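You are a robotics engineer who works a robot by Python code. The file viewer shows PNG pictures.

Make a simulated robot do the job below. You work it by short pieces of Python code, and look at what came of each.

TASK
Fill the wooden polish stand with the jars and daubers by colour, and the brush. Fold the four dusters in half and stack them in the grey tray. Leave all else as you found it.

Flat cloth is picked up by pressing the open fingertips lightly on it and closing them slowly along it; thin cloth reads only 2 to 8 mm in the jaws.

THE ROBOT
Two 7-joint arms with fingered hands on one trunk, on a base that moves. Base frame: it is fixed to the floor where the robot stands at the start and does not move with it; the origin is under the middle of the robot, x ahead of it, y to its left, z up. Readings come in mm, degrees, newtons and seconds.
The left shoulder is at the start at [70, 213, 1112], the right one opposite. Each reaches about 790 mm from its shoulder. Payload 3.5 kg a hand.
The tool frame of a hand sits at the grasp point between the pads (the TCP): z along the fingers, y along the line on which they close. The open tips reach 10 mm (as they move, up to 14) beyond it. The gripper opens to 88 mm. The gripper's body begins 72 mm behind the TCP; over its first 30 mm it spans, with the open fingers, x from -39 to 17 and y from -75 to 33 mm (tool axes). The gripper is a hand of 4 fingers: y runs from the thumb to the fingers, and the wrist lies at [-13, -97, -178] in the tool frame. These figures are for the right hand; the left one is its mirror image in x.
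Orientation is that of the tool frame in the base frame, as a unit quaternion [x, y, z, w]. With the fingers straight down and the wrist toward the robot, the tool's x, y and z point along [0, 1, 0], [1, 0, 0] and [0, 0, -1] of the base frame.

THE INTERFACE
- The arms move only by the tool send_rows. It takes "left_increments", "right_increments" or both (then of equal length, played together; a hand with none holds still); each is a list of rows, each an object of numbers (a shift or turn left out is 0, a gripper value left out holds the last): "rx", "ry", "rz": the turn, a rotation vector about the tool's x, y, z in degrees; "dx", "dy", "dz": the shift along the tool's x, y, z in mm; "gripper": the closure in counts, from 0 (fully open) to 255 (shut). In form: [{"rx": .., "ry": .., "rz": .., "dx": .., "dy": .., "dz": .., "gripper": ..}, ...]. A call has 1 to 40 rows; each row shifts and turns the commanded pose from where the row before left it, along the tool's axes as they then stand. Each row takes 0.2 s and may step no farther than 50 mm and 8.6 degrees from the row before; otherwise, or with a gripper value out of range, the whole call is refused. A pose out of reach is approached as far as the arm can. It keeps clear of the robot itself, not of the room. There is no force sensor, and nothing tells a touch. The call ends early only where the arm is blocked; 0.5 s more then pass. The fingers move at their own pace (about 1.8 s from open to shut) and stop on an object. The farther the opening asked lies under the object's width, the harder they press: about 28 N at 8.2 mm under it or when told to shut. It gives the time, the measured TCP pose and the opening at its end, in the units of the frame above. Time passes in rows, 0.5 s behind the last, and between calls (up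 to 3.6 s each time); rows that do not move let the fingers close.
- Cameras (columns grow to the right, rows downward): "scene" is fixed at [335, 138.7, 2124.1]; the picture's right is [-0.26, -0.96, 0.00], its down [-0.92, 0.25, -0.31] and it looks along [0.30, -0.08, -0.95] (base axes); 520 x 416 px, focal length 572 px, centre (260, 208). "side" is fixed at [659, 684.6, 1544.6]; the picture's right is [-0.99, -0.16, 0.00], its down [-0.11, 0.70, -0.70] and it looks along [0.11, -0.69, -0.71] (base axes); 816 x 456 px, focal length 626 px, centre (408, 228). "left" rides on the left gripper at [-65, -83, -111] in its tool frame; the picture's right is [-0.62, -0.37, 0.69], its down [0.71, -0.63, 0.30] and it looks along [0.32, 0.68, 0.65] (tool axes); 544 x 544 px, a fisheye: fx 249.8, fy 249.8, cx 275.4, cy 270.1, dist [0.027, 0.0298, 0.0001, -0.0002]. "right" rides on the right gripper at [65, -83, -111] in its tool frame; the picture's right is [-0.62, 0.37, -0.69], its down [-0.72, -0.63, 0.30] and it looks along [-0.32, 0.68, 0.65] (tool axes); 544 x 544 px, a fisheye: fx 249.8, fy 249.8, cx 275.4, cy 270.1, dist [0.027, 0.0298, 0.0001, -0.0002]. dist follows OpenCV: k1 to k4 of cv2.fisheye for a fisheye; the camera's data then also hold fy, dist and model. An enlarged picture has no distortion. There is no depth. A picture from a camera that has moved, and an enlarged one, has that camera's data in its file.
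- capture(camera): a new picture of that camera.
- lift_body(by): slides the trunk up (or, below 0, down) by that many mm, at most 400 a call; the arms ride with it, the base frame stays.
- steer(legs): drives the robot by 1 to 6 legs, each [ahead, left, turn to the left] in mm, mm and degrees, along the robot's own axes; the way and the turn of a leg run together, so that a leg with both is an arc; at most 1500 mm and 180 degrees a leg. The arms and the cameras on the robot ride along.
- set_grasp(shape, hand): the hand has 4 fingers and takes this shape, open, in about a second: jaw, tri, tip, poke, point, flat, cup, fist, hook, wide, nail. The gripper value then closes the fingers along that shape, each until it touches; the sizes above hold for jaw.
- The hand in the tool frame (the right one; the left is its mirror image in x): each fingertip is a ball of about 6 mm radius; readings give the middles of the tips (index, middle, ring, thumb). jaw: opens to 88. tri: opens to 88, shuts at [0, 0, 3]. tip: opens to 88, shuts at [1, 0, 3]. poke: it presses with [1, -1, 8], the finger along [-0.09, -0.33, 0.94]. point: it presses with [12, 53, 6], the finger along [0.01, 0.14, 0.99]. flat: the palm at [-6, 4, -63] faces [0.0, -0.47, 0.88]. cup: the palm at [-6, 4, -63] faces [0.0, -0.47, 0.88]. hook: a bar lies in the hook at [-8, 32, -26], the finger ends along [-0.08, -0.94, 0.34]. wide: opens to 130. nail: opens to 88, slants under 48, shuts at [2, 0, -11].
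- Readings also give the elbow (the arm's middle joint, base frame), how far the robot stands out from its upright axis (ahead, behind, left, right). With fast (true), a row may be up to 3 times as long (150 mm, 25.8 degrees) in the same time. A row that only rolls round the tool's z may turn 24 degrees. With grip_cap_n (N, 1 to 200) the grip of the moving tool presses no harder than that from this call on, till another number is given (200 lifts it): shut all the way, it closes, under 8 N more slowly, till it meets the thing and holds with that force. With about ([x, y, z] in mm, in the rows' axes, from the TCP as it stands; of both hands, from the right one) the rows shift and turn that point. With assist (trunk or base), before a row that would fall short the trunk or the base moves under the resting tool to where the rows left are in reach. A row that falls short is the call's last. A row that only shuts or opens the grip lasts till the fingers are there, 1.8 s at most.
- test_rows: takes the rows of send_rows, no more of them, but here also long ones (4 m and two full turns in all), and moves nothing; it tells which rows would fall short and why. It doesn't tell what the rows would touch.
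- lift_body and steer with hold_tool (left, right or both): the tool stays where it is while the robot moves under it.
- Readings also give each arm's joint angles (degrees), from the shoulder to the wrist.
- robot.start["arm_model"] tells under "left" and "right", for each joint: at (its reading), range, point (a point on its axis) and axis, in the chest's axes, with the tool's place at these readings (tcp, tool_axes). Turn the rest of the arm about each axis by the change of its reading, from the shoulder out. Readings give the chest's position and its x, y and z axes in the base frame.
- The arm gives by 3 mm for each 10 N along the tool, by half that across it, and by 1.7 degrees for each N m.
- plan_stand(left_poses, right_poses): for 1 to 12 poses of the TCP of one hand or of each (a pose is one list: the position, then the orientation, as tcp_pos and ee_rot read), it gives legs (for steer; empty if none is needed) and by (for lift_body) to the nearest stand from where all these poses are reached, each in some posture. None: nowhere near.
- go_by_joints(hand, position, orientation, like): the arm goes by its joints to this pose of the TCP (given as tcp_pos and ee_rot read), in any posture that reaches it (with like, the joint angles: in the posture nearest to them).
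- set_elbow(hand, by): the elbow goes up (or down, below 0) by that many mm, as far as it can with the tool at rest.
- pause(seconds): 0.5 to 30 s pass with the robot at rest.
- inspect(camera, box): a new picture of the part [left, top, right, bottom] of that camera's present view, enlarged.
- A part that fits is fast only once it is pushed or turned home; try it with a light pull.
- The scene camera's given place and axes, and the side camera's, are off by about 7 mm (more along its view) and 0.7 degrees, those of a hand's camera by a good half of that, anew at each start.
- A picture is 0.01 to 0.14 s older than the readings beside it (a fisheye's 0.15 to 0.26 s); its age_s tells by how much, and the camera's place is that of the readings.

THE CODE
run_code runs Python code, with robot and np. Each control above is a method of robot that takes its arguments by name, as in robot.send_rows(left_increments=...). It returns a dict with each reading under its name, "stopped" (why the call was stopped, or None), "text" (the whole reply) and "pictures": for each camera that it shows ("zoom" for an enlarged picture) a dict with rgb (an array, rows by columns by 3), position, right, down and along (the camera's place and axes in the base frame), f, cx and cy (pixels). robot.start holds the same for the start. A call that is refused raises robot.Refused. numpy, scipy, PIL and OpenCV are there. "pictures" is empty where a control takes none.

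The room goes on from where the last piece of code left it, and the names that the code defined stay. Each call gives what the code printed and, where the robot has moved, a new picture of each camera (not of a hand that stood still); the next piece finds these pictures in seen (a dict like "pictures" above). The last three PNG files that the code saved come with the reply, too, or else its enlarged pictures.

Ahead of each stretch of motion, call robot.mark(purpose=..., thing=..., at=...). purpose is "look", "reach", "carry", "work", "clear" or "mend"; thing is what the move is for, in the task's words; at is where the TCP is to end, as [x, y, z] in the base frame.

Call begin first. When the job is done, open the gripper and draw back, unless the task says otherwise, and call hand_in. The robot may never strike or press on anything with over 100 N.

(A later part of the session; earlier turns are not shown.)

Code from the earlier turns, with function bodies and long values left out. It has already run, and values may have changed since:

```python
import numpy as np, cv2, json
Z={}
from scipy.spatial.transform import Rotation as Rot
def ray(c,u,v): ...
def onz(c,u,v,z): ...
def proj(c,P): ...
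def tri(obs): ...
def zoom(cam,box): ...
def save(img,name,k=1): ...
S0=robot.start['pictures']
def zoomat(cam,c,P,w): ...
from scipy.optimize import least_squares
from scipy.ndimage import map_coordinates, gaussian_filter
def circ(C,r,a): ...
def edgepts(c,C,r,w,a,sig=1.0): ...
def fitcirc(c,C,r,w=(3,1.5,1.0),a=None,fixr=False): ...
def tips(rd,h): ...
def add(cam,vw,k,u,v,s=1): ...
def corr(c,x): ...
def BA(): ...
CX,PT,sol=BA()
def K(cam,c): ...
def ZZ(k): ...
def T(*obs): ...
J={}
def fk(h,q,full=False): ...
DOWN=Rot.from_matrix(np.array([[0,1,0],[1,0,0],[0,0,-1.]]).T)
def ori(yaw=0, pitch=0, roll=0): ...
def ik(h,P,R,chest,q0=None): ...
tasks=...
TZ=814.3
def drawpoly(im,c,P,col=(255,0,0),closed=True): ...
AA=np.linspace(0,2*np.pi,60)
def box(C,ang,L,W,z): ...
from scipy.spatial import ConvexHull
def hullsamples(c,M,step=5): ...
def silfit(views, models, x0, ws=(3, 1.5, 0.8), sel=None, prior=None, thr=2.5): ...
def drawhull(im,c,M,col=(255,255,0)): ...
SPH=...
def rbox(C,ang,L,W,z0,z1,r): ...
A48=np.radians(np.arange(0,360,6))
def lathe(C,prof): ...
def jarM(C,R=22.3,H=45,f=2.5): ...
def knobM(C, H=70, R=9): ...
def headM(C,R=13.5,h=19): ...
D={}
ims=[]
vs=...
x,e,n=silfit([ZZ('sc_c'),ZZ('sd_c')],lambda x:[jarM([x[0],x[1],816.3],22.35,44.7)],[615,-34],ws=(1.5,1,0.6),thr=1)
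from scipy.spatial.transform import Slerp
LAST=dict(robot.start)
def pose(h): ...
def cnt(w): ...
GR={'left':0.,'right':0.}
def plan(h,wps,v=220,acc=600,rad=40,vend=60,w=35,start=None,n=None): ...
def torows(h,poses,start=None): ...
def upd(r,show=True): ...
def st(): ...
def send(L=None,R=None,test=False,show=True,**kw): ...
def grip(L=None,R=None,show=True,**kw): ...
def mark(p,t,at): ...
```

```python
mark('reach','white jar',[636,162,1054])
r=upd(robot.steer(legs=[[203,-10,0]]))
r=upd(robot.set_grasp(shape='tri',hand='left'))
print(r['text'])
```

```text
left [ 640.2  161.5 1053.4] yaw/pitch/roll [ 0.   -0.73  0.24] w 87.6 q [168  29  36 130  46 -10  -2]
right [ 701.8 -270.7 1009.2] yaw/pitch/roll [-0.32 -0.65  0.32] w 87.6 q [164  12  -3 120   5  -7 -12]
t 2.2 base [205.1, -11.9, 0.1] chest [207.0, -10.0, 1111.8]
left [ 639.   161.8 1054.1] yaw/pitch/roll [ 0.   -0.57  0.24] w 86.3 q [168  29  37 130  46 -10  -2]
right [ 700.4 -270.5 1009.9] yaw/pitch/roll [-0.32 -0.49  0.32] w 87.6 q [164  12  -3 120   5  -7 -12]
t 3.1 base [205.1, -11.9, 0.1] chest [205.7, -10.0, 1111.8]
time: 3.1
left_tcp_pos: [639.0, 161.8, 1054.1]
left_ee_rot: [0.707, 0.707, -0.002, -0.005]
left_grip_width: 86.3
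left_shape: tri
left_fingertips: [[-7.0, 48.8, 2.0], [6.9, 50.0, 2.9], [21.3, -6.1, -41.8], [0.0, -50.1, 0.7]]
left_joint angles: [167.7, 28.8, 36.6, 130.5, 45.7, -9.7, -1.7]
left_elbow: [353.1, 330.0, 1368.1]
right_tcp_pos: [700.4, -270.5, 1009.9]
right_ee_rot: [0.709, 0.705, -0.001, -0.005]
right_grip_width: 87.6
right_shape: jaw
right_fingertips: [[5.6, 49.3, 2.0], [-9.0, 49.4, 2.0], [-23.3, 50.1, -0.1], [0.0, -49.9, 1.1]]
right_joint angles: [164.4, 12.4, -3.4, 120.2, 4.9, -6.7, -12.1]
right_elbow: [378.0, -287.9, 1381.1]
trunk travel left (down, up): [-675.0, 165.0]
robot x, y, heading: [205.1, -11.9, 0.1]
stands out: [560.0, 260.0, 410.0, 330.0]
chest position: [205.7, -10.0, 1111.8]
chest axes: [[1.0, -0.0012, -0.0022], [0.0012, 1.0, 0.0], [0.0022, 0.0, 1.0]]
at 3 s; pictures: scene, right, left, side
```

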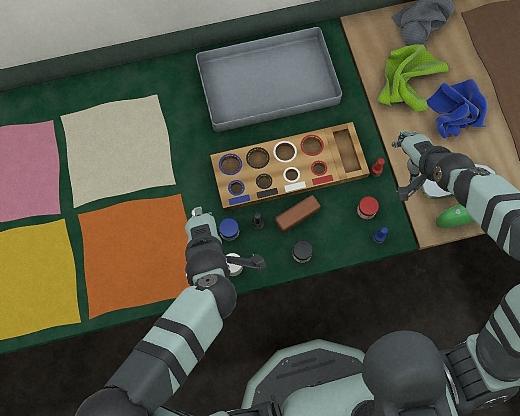

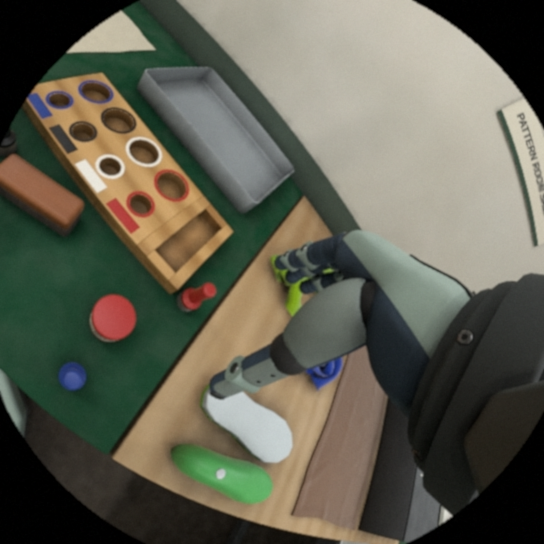

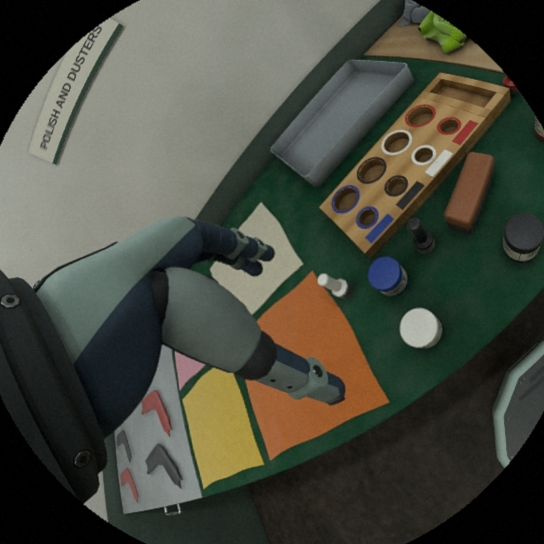

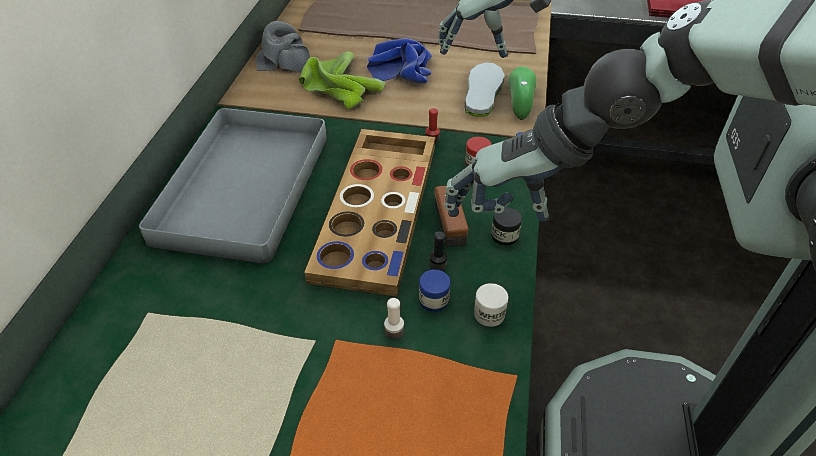

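```python
OL=ori(-15)
P=np.array([*J['white'][:2],853])
pl=plan('left',[(P+[0,0,70],OL,66),(P,OL,66)],rad=30)
send(L=pl,test=True)
mark('reach','white jar',P)
r=send(L=pl)
def look(P,cams=('side',),w=None):
    out={}
    for cam in cams:
        c=robot.capture(camera=cam)['pictures'][cam] if cam in('left','right') else S0[cam]
        ww=(w or {}).get(cam,{'side':140,'scene':87}.get(cam,200))
        out[cam]=K(cam,zoomat(cam,K(cam,c),P,ww)) if cam in('side','scene') else KH(cam,zoomat(cam,KH(cam,c),P,ww))
    return out
# hand-camera corrections, kept in the camera's own axes
HC={}
for h in ['left','right']:
    c=S0[h];M=np.array([c['right'],c['down'],c['along']]);HC[h]=np.r_[M@CX[h][:3],M@CX[h][3:]]
def KH(h,c,x=None):
    x=HC[h] if x is None else x
    M=np.array([c['right'],c['down'],c['along']]);return corr(c,np.r_[M.T@x[:3],M.T@x[3:]])
def drawtips(im,c,h):
    T=tips(LAST,h)
    for t,p in zip(T,proj(c,T)):
        rr=6*c['f']/np.linalg.norm(t-c['position'])
        cv2.circle(im,(int(p[0]*16),int(p[1]*16)),int(rr*16),(255,0,0),1,cv2.LINE_AA,4)
def show(V,Ms=(),h=None,name='a.png',k=1,polys=()):
    ims=[]
    for c in V.values():
        im=c['rgb'].copy()
        for M in Ms: drawhull(im,c,M)
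        for M in polys: drawpoly(im,c,M,(0,255,0))
        if h: drawtips(im,c,h)
        ims.append(cv2.copyMakeBorder(im,0,544-im.shape[0],0,0,0))
    save(np.hstack(ims),name,k)
def JM(C): return jarM([C[0],C[1],C[2]+1.0],22.35,44.7)
for k in J: J[k][2]=815.3
V=look(P,('side','left'));show(V,[JM(J['white'])],'left')
print(LAST['left_fingertips'])
```

```text
every row is in reach
left fingertips at the last pose, as now bent (base frame): [[674.0, 108.0, 851.0], [678.0, 121.0, 850.0], [627.0, 150.0, 895.0], [580.0, 141.0, 852.0]]
left [628.1 128.1 853.2] yaw/pitch/roll [-14.86   0.14   0.18] w 66.8 q [128  30  36 135  35  33 -17]
right [ 700.6 -270.5 1009.8] yaw/pitch/roll [-0.32 -0.49  0.32] w 87.6 q [164  12  -3 120   5  -7 -12]
t 5.9 base [205.1, -11.9, 0.1] chest [206.1, -10.0, 1111.4]
left rows 8 err [-0.84  0.29  0.2 ]
[[-8.0, 39.4, 3.1], [6.8, 39.1, 2.7], [20.2, -6.3, -46.2], [-0.2, -40.0, 3.1]]
at 6 s; pictures: scene, left, side, a.png
```

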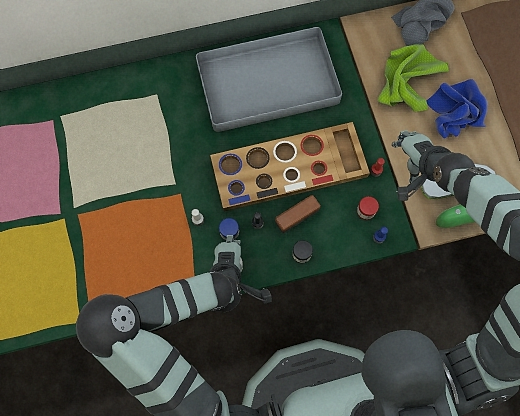

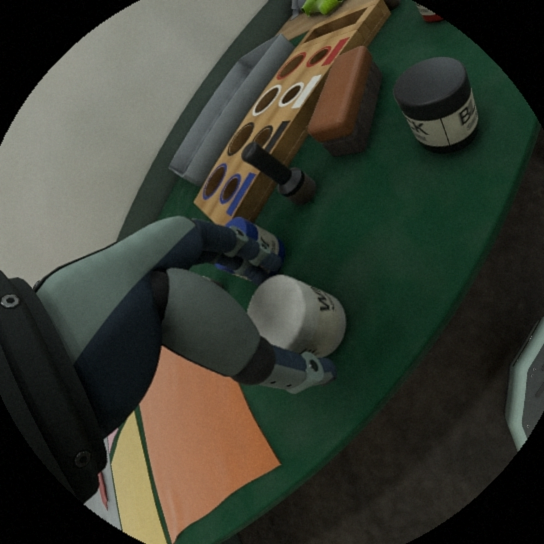

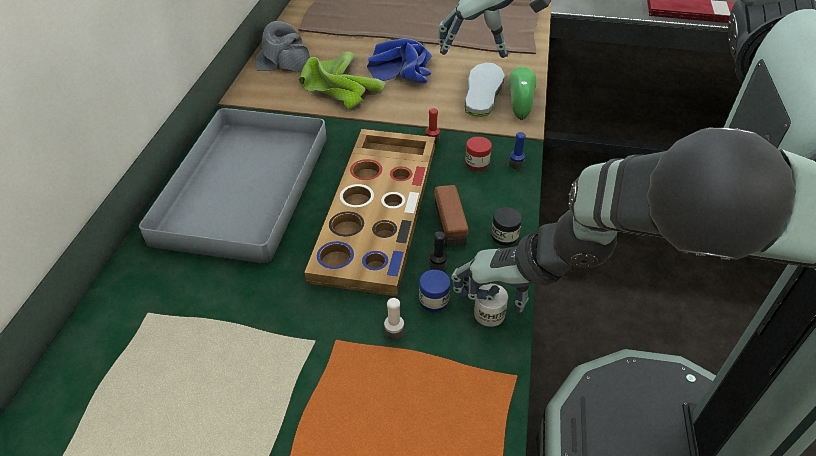

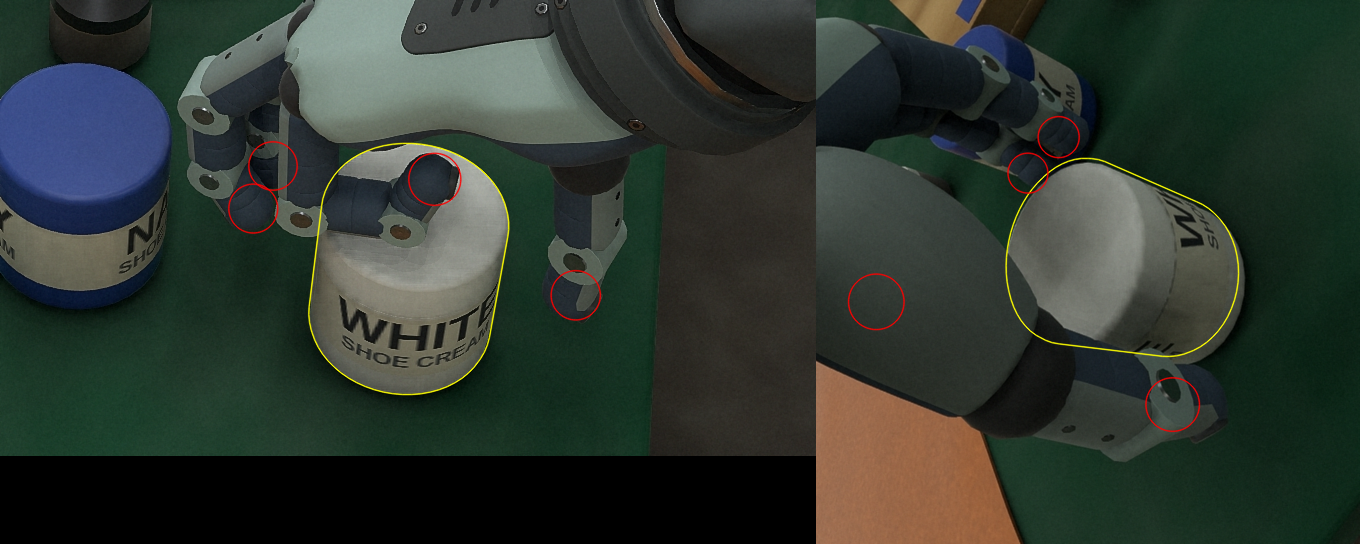

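```python
r=grip(L=0,grip_cap_n=14)
print(LAST['left_fingertips'])
V=look(P,('side','left'))
def fitobj(views,Mf,C0,free=(0,1),ws=(2.5,1.2,0.7),sel=None,thr=2.0):
    C0=np.array(C0,float);free=list(free)
    def mod(x):
        C=C0.copy();C[free]=x;return Mf(C)
    x,e,n=silfit(views,mod,C0[free],ws=ws,sel=sel,thr=thr);C=C0.copy();C[free]=x
    return C,e,n
C,e,n=fitobj([V['side']],lambda C:[JM(C)],J['white']);print(C,e,n,C-J['white'],'offset',C-pose('left')[0])
show(V,[JM(C)],'left')
```

```text
left [628.1 128.4 853.2] yaw/pitch/roll [-14.95  -0.02   0.16] w 38.2 q [128  30  36 135  35  33 -17]
right [ 700.7 -270.4 1009.7] yaw/pitch/roll [-0.32 -0.49  0.32] w 87.6 q [165  12  -3 120   5  -7 -12]
t 7.6 base [205.1, -11.9, 0.1] chest [206.2, -9.9, 1111.3]
[[-6.9, 22.7, 3.1], [7.3, 23.7, 3.5], [21.8, -5.9, -47.8], [-0.1, -26.9, 2.0]]
[628.16 127.53 815.3 ] 0.04 132 [-0.78 -0.27  0.  ] offset [  0.06  -0.87 -37.9 ]
at 8 s; pictures: scene, left, side, a.png
```

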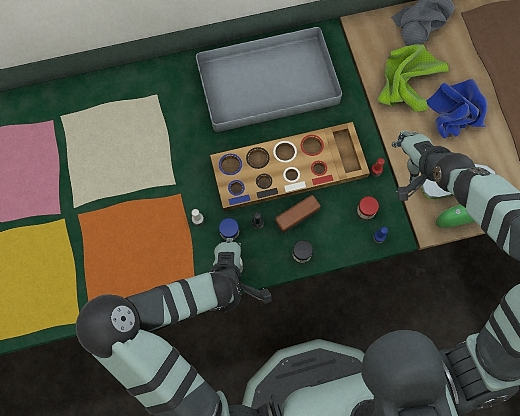

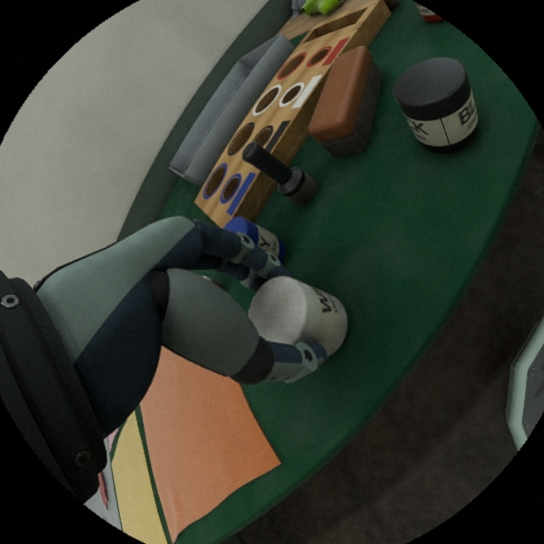

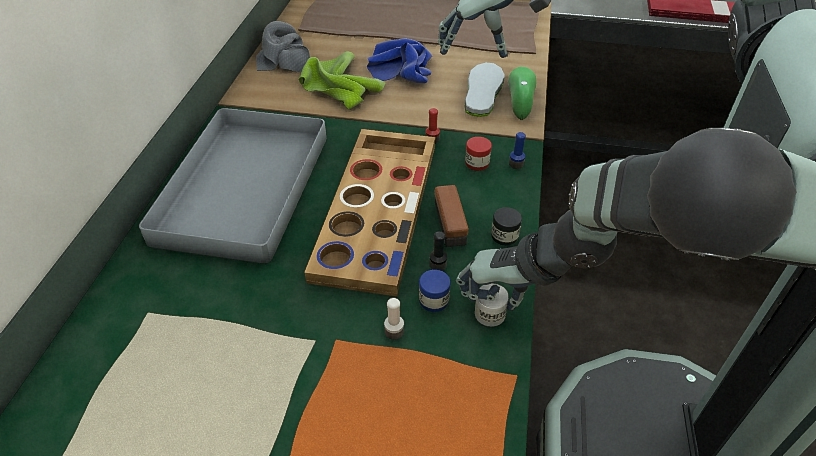

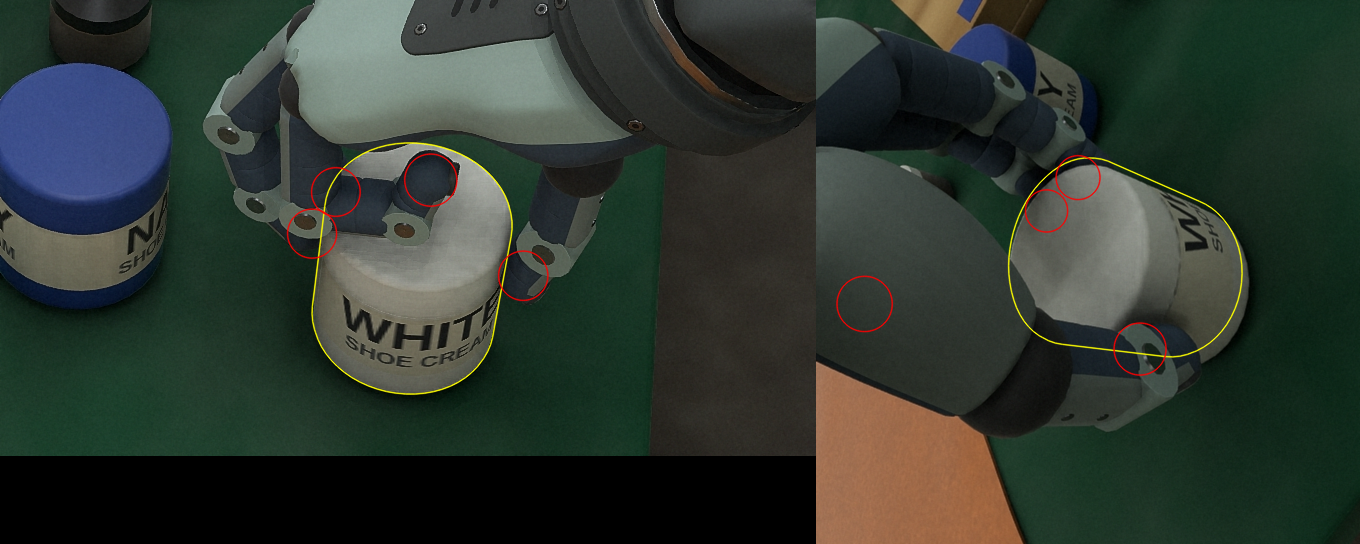

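```python
OFF=C-pose('left')[0]
def carry(h,tgt,R,off,zb=846.5,zc=905,test=False,rad=45,other=None):
    P0,R0=pose(h);E=np.array([tgt[0],tgt[1],zb])-off
    pl=plan(h,[([P0[0],P0[1],zc-off[2]],R0,None),([E[0],E[1],zc-off[2]],R,None),(E,R,None)],rad=rad)
    if test: send(**{h[0].upper():pl},test=True)
    return pl,E
pl,E=carry('left',PT['Hwhite'],OL,OFF,test=True)
mark('carry','white jar',E-[0,0,24])
r=send(L=pl)
Cg=pose('left')[0]+OFF
V=look(Cg+[0,0,10],('side','left','right','scene'),w={'right':100})
C,e,n=fitobj([V['side']],lambda C:[JM(C)],Cg);print(C,e,n,C-Cg,'to hole',PT['Hwhite']-C)
def ringP(k): return circ(PT[k],28.5 if k[0]=='H' else 20.0,AA)
show({k:V[k] for k in['side','left']},[JM(C)],polys=[ringP('Hwhite')])
show({k:V[k] for k in['scene','right']},[JM(C)],polys=[ringP('Hwhite')],name='b.png')
```

```text
every row is in reach
left fingertips at the last pose, as now bent (base frame): [[886.0, -78.0, 882.0], [890.0, -65.0, 882.0], [865.0, -43.0, 933.0], [839.0, -58.0, 883.0]]
left [865.5 -65.7 884.7] yaw/pitch/roll [-14.95   0.11  -0.23] w 35.9 q [108 -14  40  49  34 -14 -23]
right [ 700.7 -271.7 1009.3] yaw/pitch/roll [-0.32 -0.49  0.32] w 87.6 q [165  12  -3 120   5  -7 -12]
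t 11.4 base [205.1, -11.9, 0.1] chest [207.3, -11.4, 1112.1]
left rows 13 err [-0.04 -1.18  0.3 ]
[866.39 -67.72 846.8 ] 0.14 108 [ 0.83 -1.16  0.  ] to hole [-0.78  2.34 -6.27]
at 11 s; pictures: scene, left, side, a.png, b.png
```

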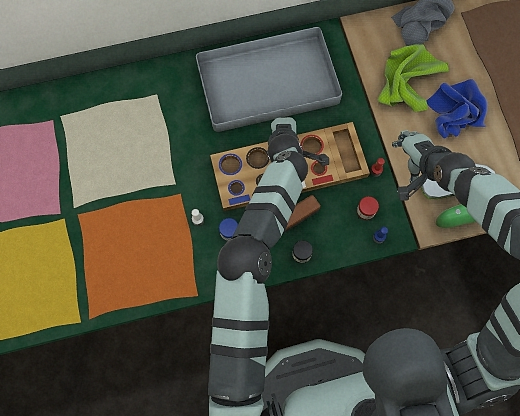

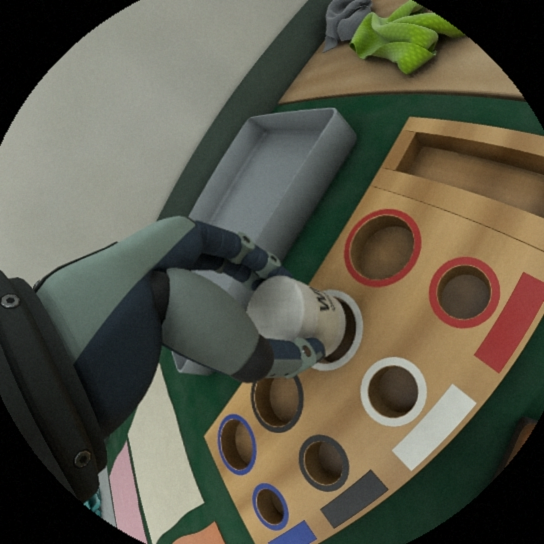

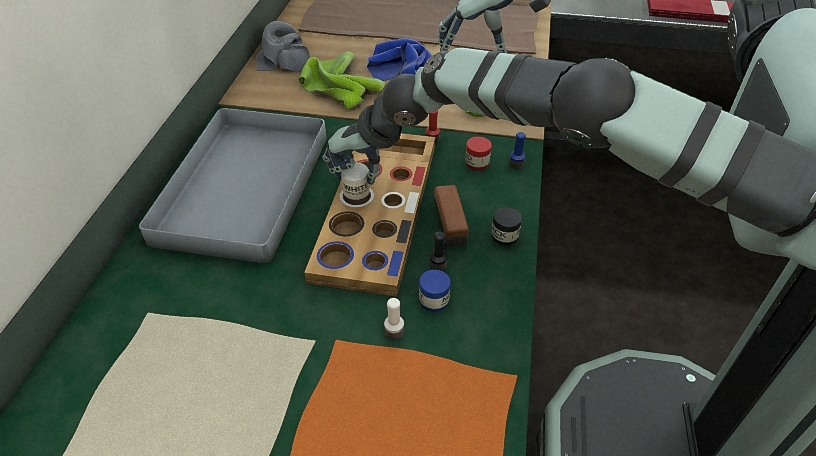

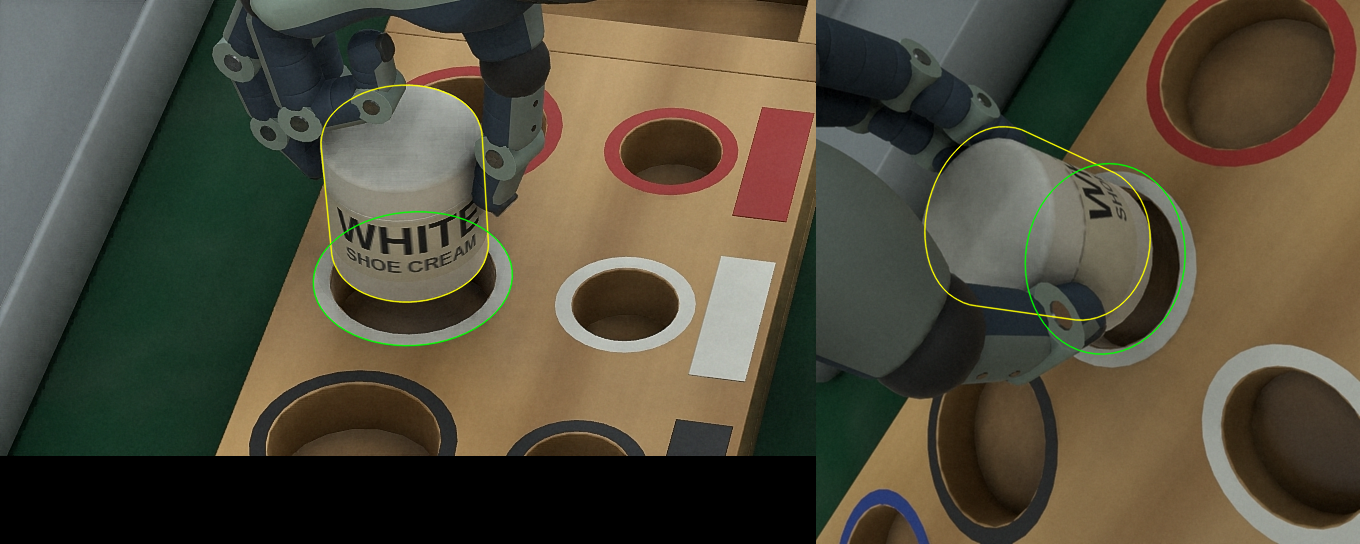

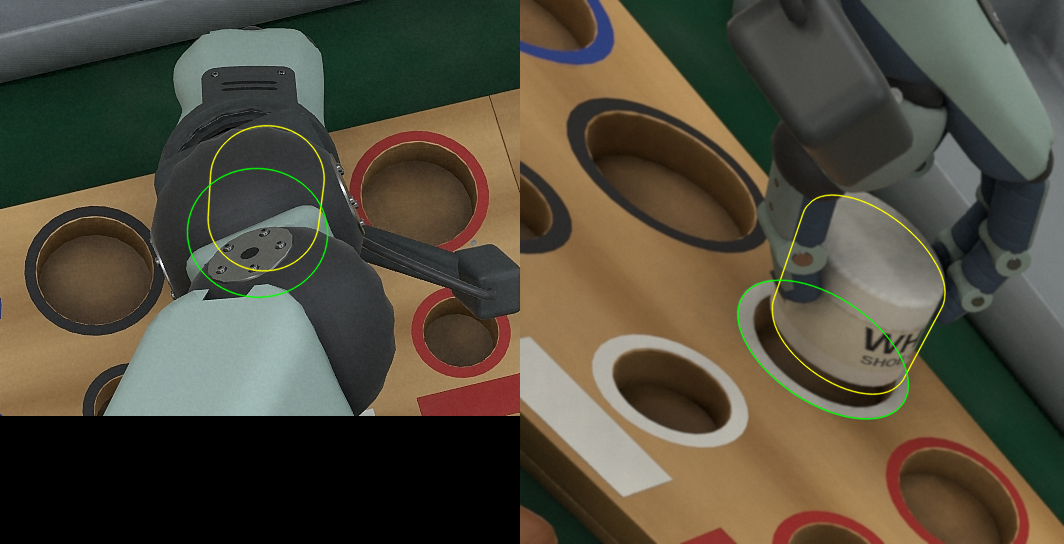

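```python
RINGS=['Hblue','Hblack','Hwhite','Hred','hblue','hblack','hwhite','hred']
RR={}
for k in ['Hblue','Hblack','hblue','hblack']:
    RR[k]=fitcirc(ZZ('sd_b'),PT[k],28.5 if k[0]=='H' else 20,w=(1.5,1))[1]
print(RR, [fitcirc(ZZ('sc_b'),PT[k],23.8 if k[0]=='H' else 15.2,w=(1,0.7),a=np.radians(np.linspace(100,260,50)))[1] for k in ['Hblue','hblue']])
RH,Rh=(RR['Hblue']+RR['Hblack'])/2,(RR['hblue']+RR['hblack'])/2
def register(c,ws=(3.5,2.5,1.5,0.8),skip=()):
    img=gaussian_filter(c['rgb'].astype(float),(1,1,0));H,W=img.shape[:2];x=np.zeros(6)
    a=np.radians(np.arange(0,360,5))
    for w in ws:
        cc=corr(c,x);Ps=[];Es=[];Ns=[];Sc=[]
        for k in RINGS:
            if k in skip: continue
            r=RH if k[0]=='H' else Rh;ds=np.linspace(-w,w,31)
            P=PT[k][None,None]+(r+ds)[None,:,None]*np.c_[np.cos(a),np.sin(a),0*a][:,None]
            if np.dot(PT[k]-cc['position'],cc['along'])<20: continue
            q=proj(cc,P.reshape(-1,3)).reshape(len(a),31,2)
            ok=(q[...,0].min(1)>1)&(q[...,1].min(1)>1)&(q[...,0].max(1)<W-2)&(q[...,1].max(1)<H-2)
            v=np.stack([map_coordinates(img[...,j],[q[...,1]-.5,q[...,0]-.5],order=1) for j in range(3)],-1)
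            # outward the colour must turn to bright wood
            vv=v/(v.sum(-1,keepdims=True)+1e-6)
            wood=(v[...,0]>85)&(vv[...,0]>0.40)&(vv[...,0]<0.52)&(vv[...,2]<0.25)&(vv[...,1]>0.30)
            g=np.linalg.norm(np.gradient(v,axis=1),axis=2)
            out=np.stack([wood[:,min(j+5,30):].mean(1)>0.9 for j in range(31)],1)
            g=g*out;j=g.argmax(1);ok&=(g.max(1)>1.5)&(j>0)&(j<29)
            ww=np.where(np.abs(np.arange(31)[None]-j[:,None])<=3,np.linalg.norm(np.gradient(v,axis=1),axis=2)**4,0);ww/=ww.sum(1,keepdims=True)+1e-9
            e=(q*ww[...,None]).sum(1);p=q[:,15];t=np.roll(p,-1,0)-np.roll(p,1,0);n=np.c_[t[:,1],-t[:,0]];n/=np.linalg.norm(n,axis=1,keepdims=True)
            Ps.append(P[ok,15]);Es.append(e[ok]);Ns.append(n[ok]);Sc.append(np.full(ok.sum(),cc['f']/np.dot(PT[k]-cc['position'],cc['along'])))
        Ps,Es,Ns,Sc=map(np.concatenate,(Ps,Es,Ns,Sc))
        f=lambda x:np.r_[((proj(corr(c,x),Ps)-Es)*Ns).sum(1)/Sc,x[:3]/6*0.25,x[3:]/0.6*0.25]
        s=least_squares(f,x,loss='cauchy',f_scale=0.25);x=s.x
    return corr(c,x),x,round(float(np.median(np.abs(s.fun))),2),len(Ps)
def tilt(M,C,t,h=25):
    O=np.array(C)+[0,0,h];return Rot.from_rotvec(np.radians([t[0],t[1],0])).apply(M-O)+O
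for cam in ['left','right']:
    V[cam],x,e,n=register(V[cam]);print(cam,x,e,n)
vs=[V[k] for k in['side','left','right']]
x,e,n=silfit(vs,lambda x:[tilt(JM(x[:3]),x[:3],x[3:],0)],[*C,0,0],ws=(2.5,1.5,0.8),thr=1.2);print(x,e,n,'to hole',PT['Hwhite']-x[:3])
show({k:V[k] for k in['side','left','right']},[tilt(JM(x[:3]),x[:3],x[3:],0)],polys=[ringP(k) for k in RINGS[:4]+RINGS[5:]])
print(LAST['left_fingertips'])
```

```text
{'Hblue': np.float64(28.434859486917734), 'Hblack': np.float64(28.43666446502159), 'hblue': np.float64(19.946980906331593), 'hblack': np.float64(19.946827039790005)} [np.float64(23.38583943577234), np.float64(14.812674344792766)]
left [ 4.49 -0.75 -0.77  0.05 -0.06  0.12] 0.1 190
right [ 0.12 -0.29 -2.25  0.1  -0.21  0.08] 0.15 304
[866.55 -65.93 849.     0.14  -0.36] 0.16 317 to hole [-0.95  0.55 -8.47]
[[-6.6, 22.2, 3.5], [6.7, 23.0, 2.8], [20.8, -4.4, -55.3], [-0.1, -26.9, 2.0]]
at 11 s; pictures: a.png
```

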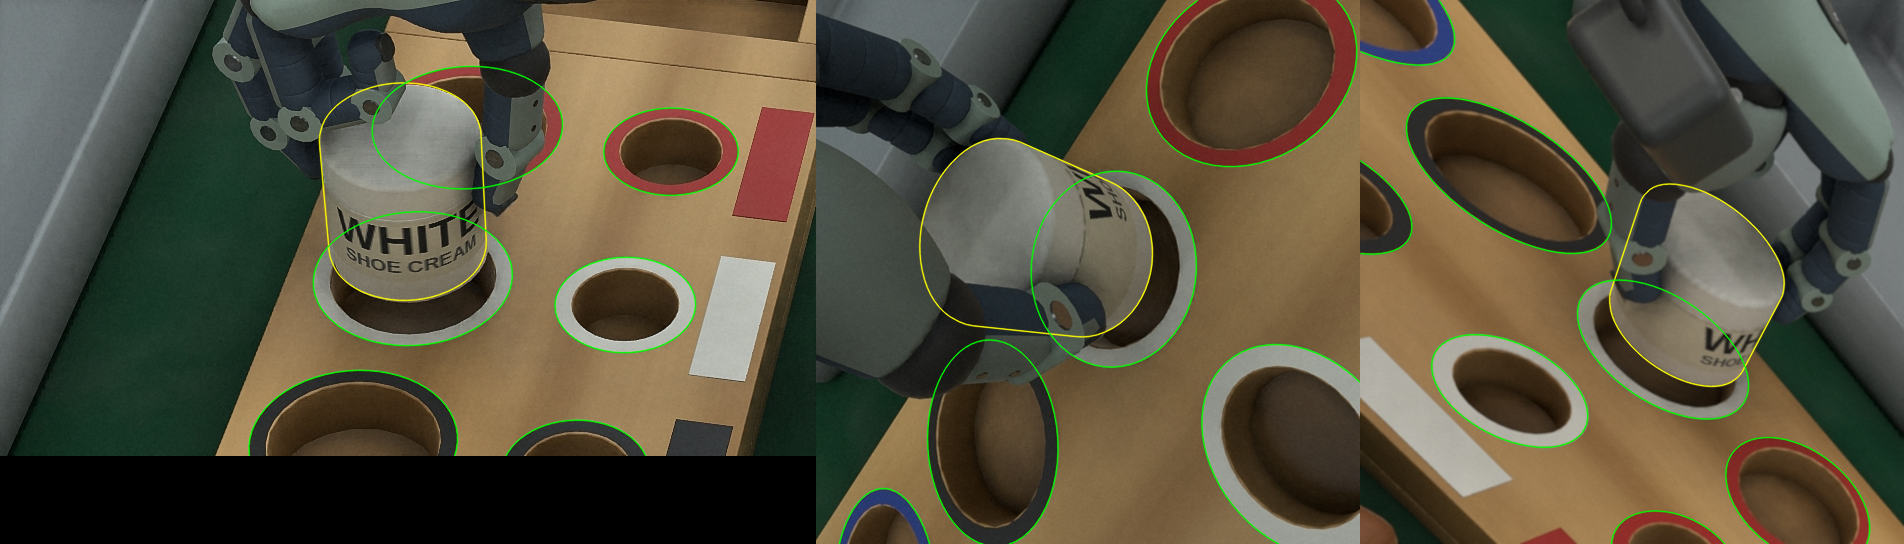

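```python
C=x[:3].copy();P0,R0=pose('left');d=PT['Hwhite']-C
pl=[(P0+[d[0],d[1],-3],R0,None),(P0+[d[0],d[1],-6],R0,None),(P0+[d[0],d[1],-9],R0,None),(P0+[d[0],d[1],-12.5],R0,None)]
r=send(L=pl)
def measure(h,Mf,Cg,cams,ht=15,ws=(2.5,1.5,0.8),skip=(),sel=None,k=1,w=None,name='a.png',thr=1.2):
    ww={'left':100,'right':100};ww[h]=220;ww.update(w or {})
    V=look(np.array(Cg)+[0,0,ht],cams,w=ww)
    for cam in cams:
        if cam in('left','right'):
            V[cam],xx,e,n=register(V[cam],skip=skip);print(' reg',cam,xx,e,n)
    mod=lambda x:[tilt(M,x[:3],x[3:5],0) for M in Mf(x[:3])]
    x,e,n=silfit(list(V.values()),mod,[*Cg,0,0],ws=ws,thr=thr,sel=sel,prior=lambda x:x[3:5]*0.1);print('fit',x,e,n)
    show(V,mod(x),polys=[ringP(q) for q in RINGS if all(np.dot(PT[q]-c['position'],c['along'])>45 for c in V.values())],k=k,name=name)
    return x,V
Cg=C+pose('left')[0]-P0;print(Cg)
x,V=measure('left',lambda C:[JM(C)],Cg,('side','left','right'))
```

```text
left [865.3 -64.8 872.9] yaw/pitch/roll [-14.95   0.04  -0.32] w 35.9 q [106 -14  39  49  33 -13 -23]
right [ 700.6 -271.6 1009.4] yaw/pitch/roll [-0.32 -0.49  0.32] w 87.6 q [165  12  -3 120   5  -6 -12]
t 12.6 base [205.2, -11.9, 0.1] chest [207.3, -11.3, 1112.1]
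left rows 4 err [0.75 0.35 0.7 ]
[866.35 -65.03 837.2 ]
 reg left [ 2.36  0.02 -0.41  0.04 -0.21  0.02] 0.09 236
 reg right [ 0.12 -0.39 -2.61  0.12 -0.24  0.08] 0.14 299
fit [864.   -66.85 836.86  -4.16   2.02] 0.2 288
at 13 s; pictures: scene, left, side, a.png
```

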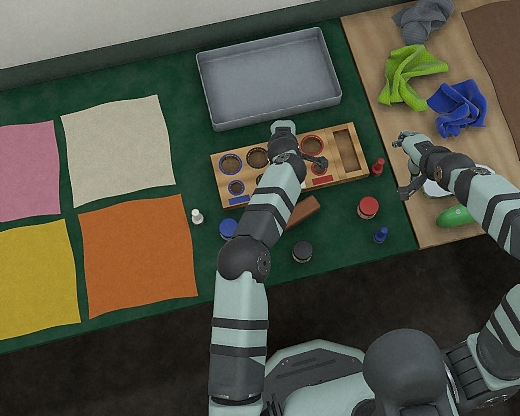

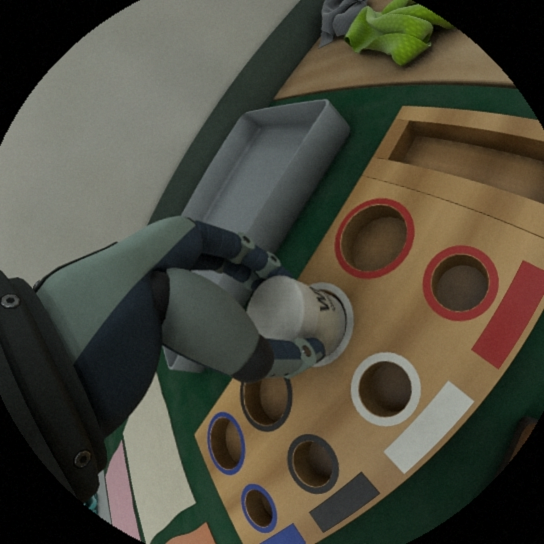

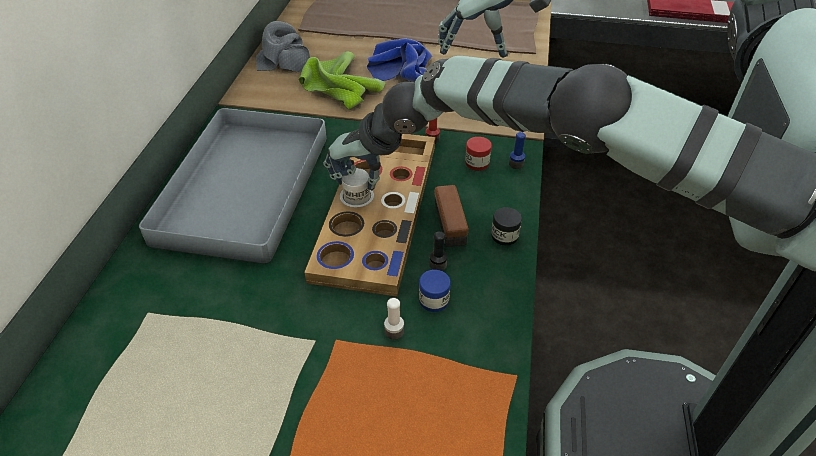

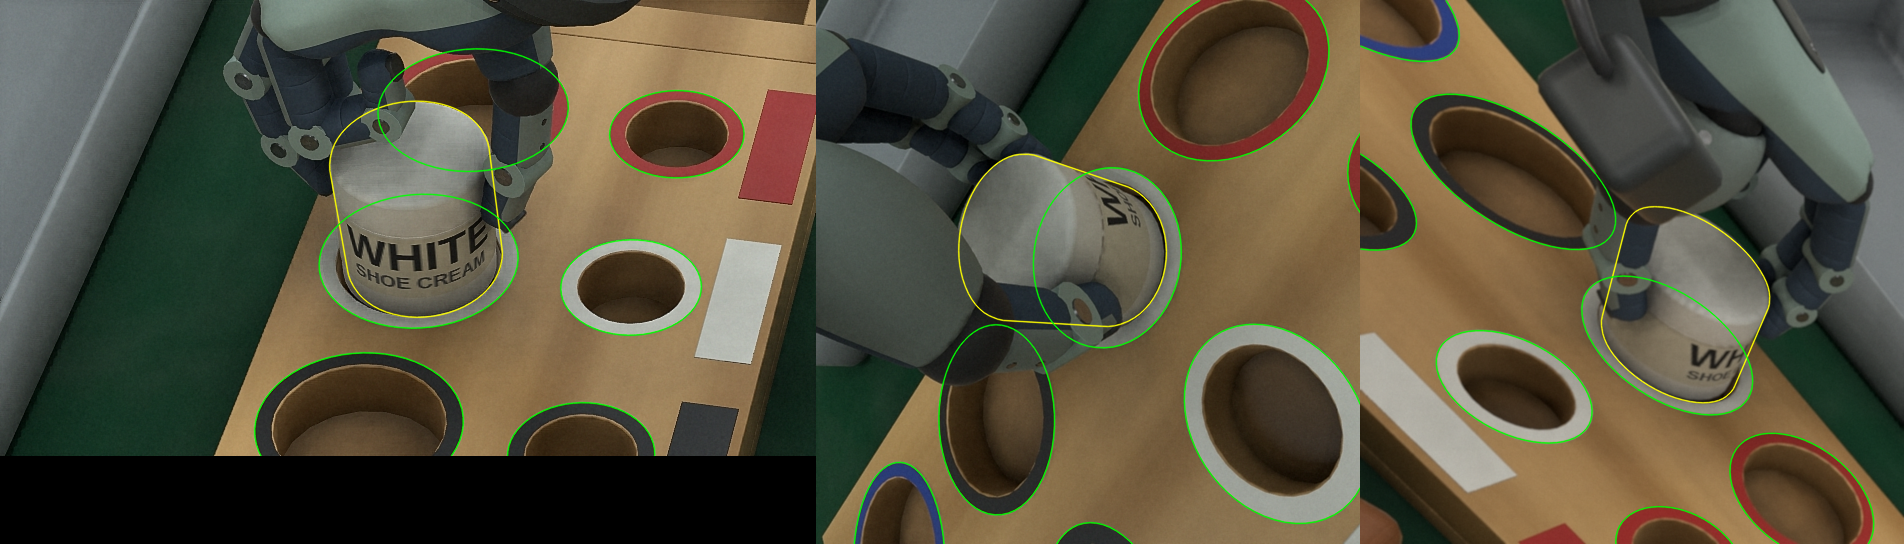

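```python
P0,R0=pose('left')
pl=plan('left',[(P0+[0.6,0,-14.8],R0,None)],v=40)
r=send(L=pl)
V=look(PT['Hwhite']+[0,0,15],('side',))
show(V,[JM([*PT['Hwhite'][:2],821.8])],name='b.png')
mark('clear','white jar',pose('left')[0]+[0,0,60])
r=grip(L=60,show=False)
P0,R0=pose('left');P=np.array([*J['blue'][:2],853])
pl=plan('left',[(P0+[0,0,70],OL,None),(P+[0,0,75],OL,64),(P,OL,64)],rad=40)
mark('reach','navy jar',P)
r=send(L=pl)
V=look(P,('side','left'));show(V,[JM(J['blue'])],'left')
V=look(PT['Hwhite']+[0,0,15],('side','scene'))
show(V,[JM([*PT['Hwhite'][:2],821.8])],name='c.png',polys=[ringP(k) for k in RINGS])
```

```text
left [865.5 -64.9 858.5] yaw/pitch/roll [-14.95   0.27  -0.21] w 35.9 q [104 -14  38  48  32 -12 -23]
right [ 700.4 -271.6 1009.5] yaw/pitch/roll [-0.32 -0.49  0.32] w 87.6 q [165  12  -3 120   5  -6 -12]
t 13.6 base [205.1, -11.9, 0.1] chest [207.0, -11.3, 1112.2]
left rows 3 err [-0.4 -0.1  0.4]
left [711.2 115.3 854. ] yaw/pitch/roll [-15.11  -0.18   0.14] w 63.4 q [125  25  36 116  30  21 -24]
right [ 700.6 -270.6 1009.8] yaw/pitch/roll [-0.32 -0.49  0.32] w 87.6 q [164  12  -3 120   5  -7 -12]
t 18.4 base [205.1, -11.9, 0.1] chest [206.5, -9.9, 1111.9]
left rows 11 err [0.04 0.42 1.  ]
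at 18 s; pictures: scene, left, side, b.png, a.png, c.png
```

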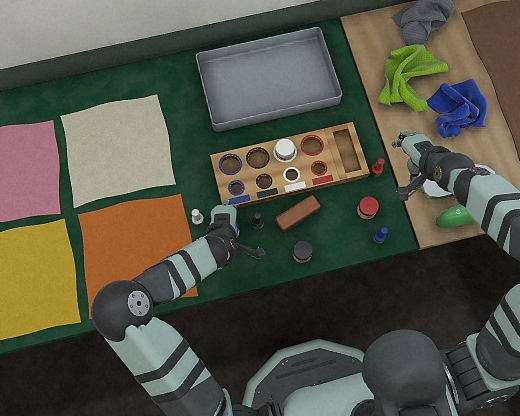

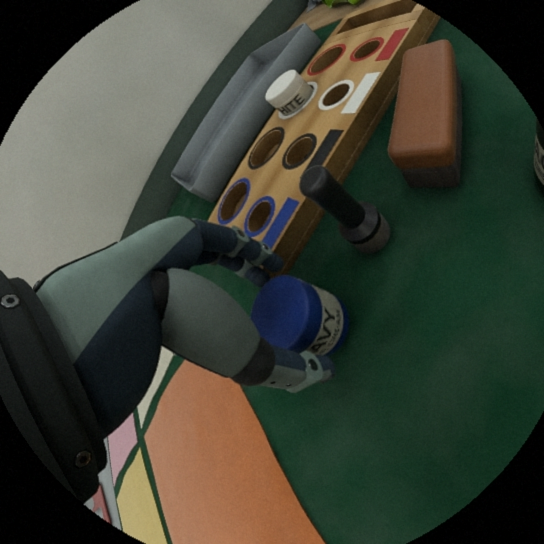

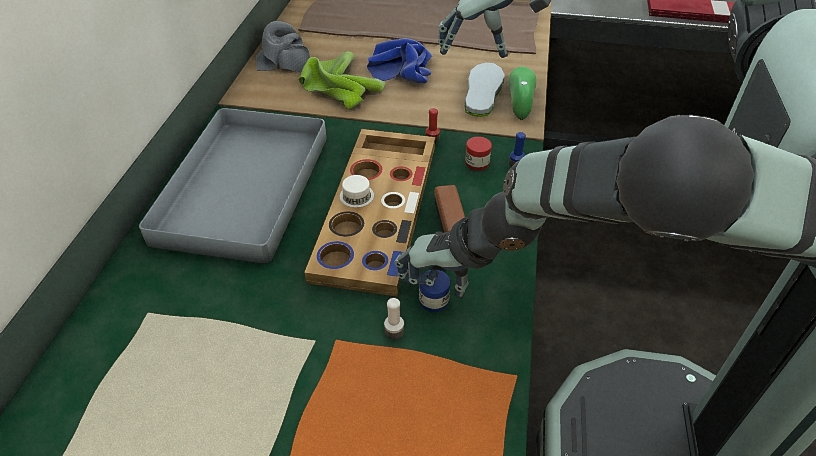

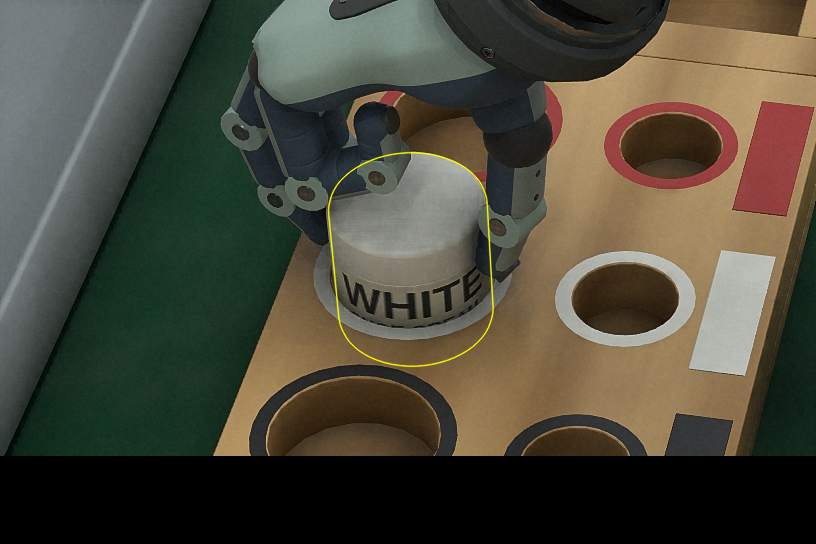

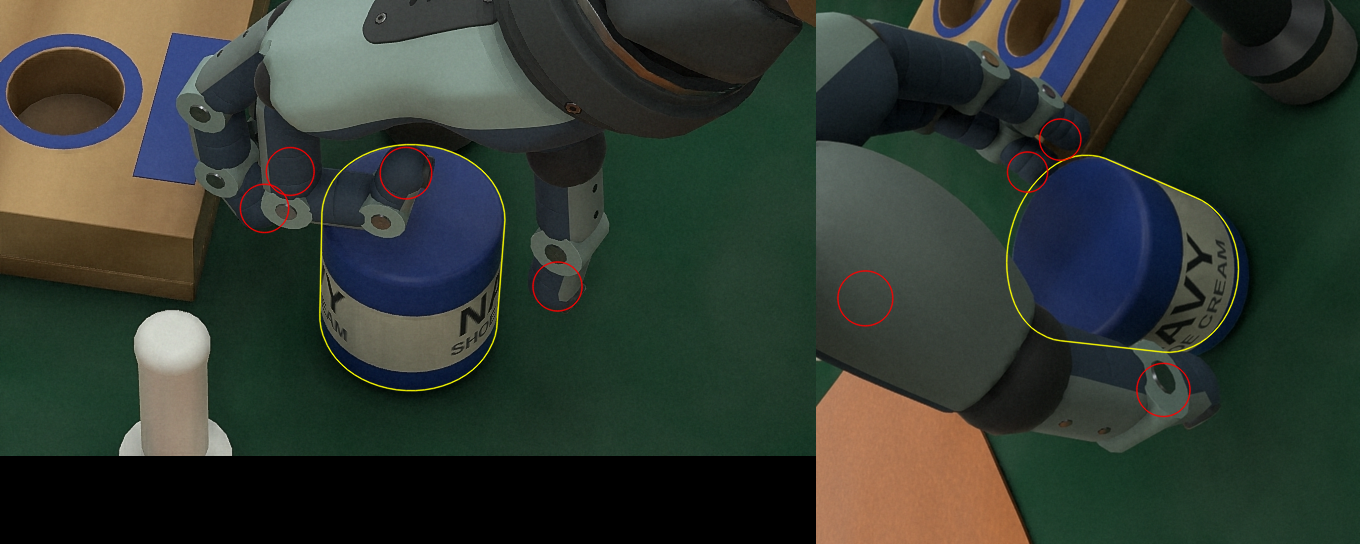

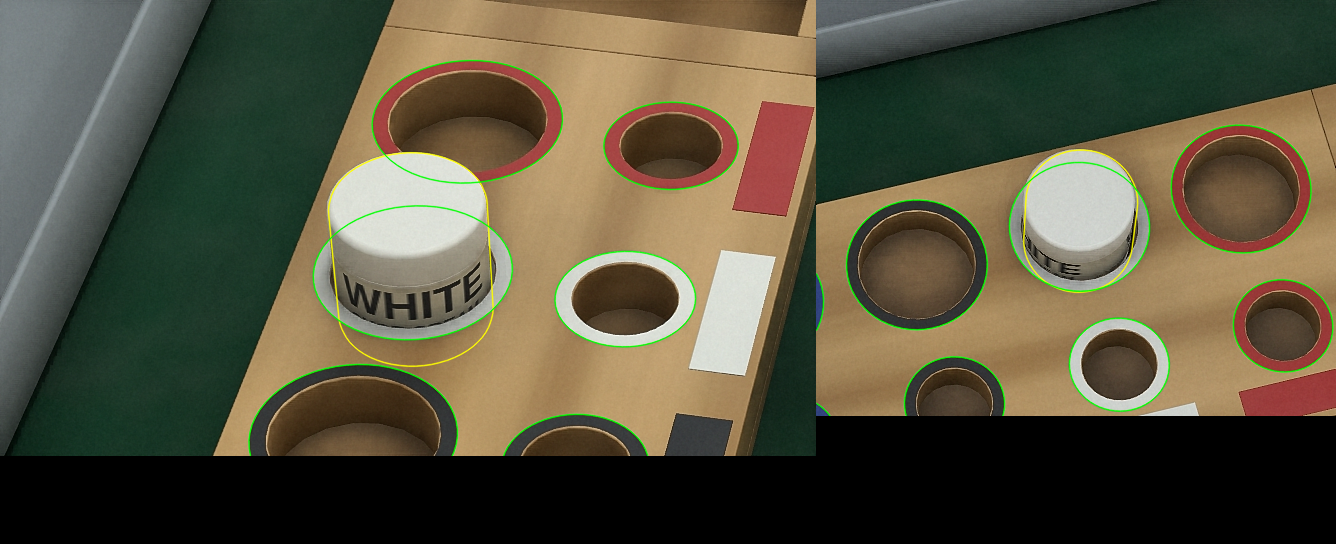

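```python
r=grip(L=0,grip_cap_n=14,show=False);print(LAST['left_grip_width'])
V=look(P,('side',))
C,e,n=fitobj([V['side']],lambda C:[JM(C)],J['blue']);OFF=C-pose('left')[0];print(C,e,n,C-J['blue'],'offset',OFF)
assert 33<LAST['left_grip_width']<46 and np.linalg.norm(OFF[:2])<5
pl,E=carry('left',PT['Hblue']+[-0.5,0,0],OL,OFF,zb=844,zc=895,rad=35)
mark('carry','navy jar',E-[0,0,22])
r=send(L=pl)
x,V=measure('left',lambda C:[JM(C)],pose('left')[0]+OFF+[0.5,0,1.5],('side','left','right'),skip=['Hwhite'])
print('to hole',PT['Hblue']-x[:3])
```

```text
38.0
[710.47 115.   815.3 ] 0.05 121 [-0.69  0.12  0.  ] offset [ -0.63   0.1  -38.4 ]
left [869.   70.6 883.2] yaw/pitch/roll [-15.11  -0.18   0.14] w 34.8 q [114   7  37  69  27  -8 -31]
right [ 700.5 -270.9 1009.8] yaw/pitch/roll [-0.32 -0.49  0.32] w 87.6 q [165  12  -3 120   5  -7 -12]
t 22.3 base [205.1, -11.9, 0.1] chest [207.3, -10.5, 1111.7]
left rows 9 err [-0.05 -0.29  0.8 ]
 reg left [ 3.42  2.21  3.   -0.4  -0.23 -0.13] 0.11 158
 reg right [-3.87  1.02 -4.53  0.28 -0.59 -0.47] 0.2 153
fit [870.5   72.16 847.71  -0.5   -2.59] 0.3 235
to hole [-1.58 -1.17 -7.19]
at 22 s; pictures: scene, left, side, a.png
```

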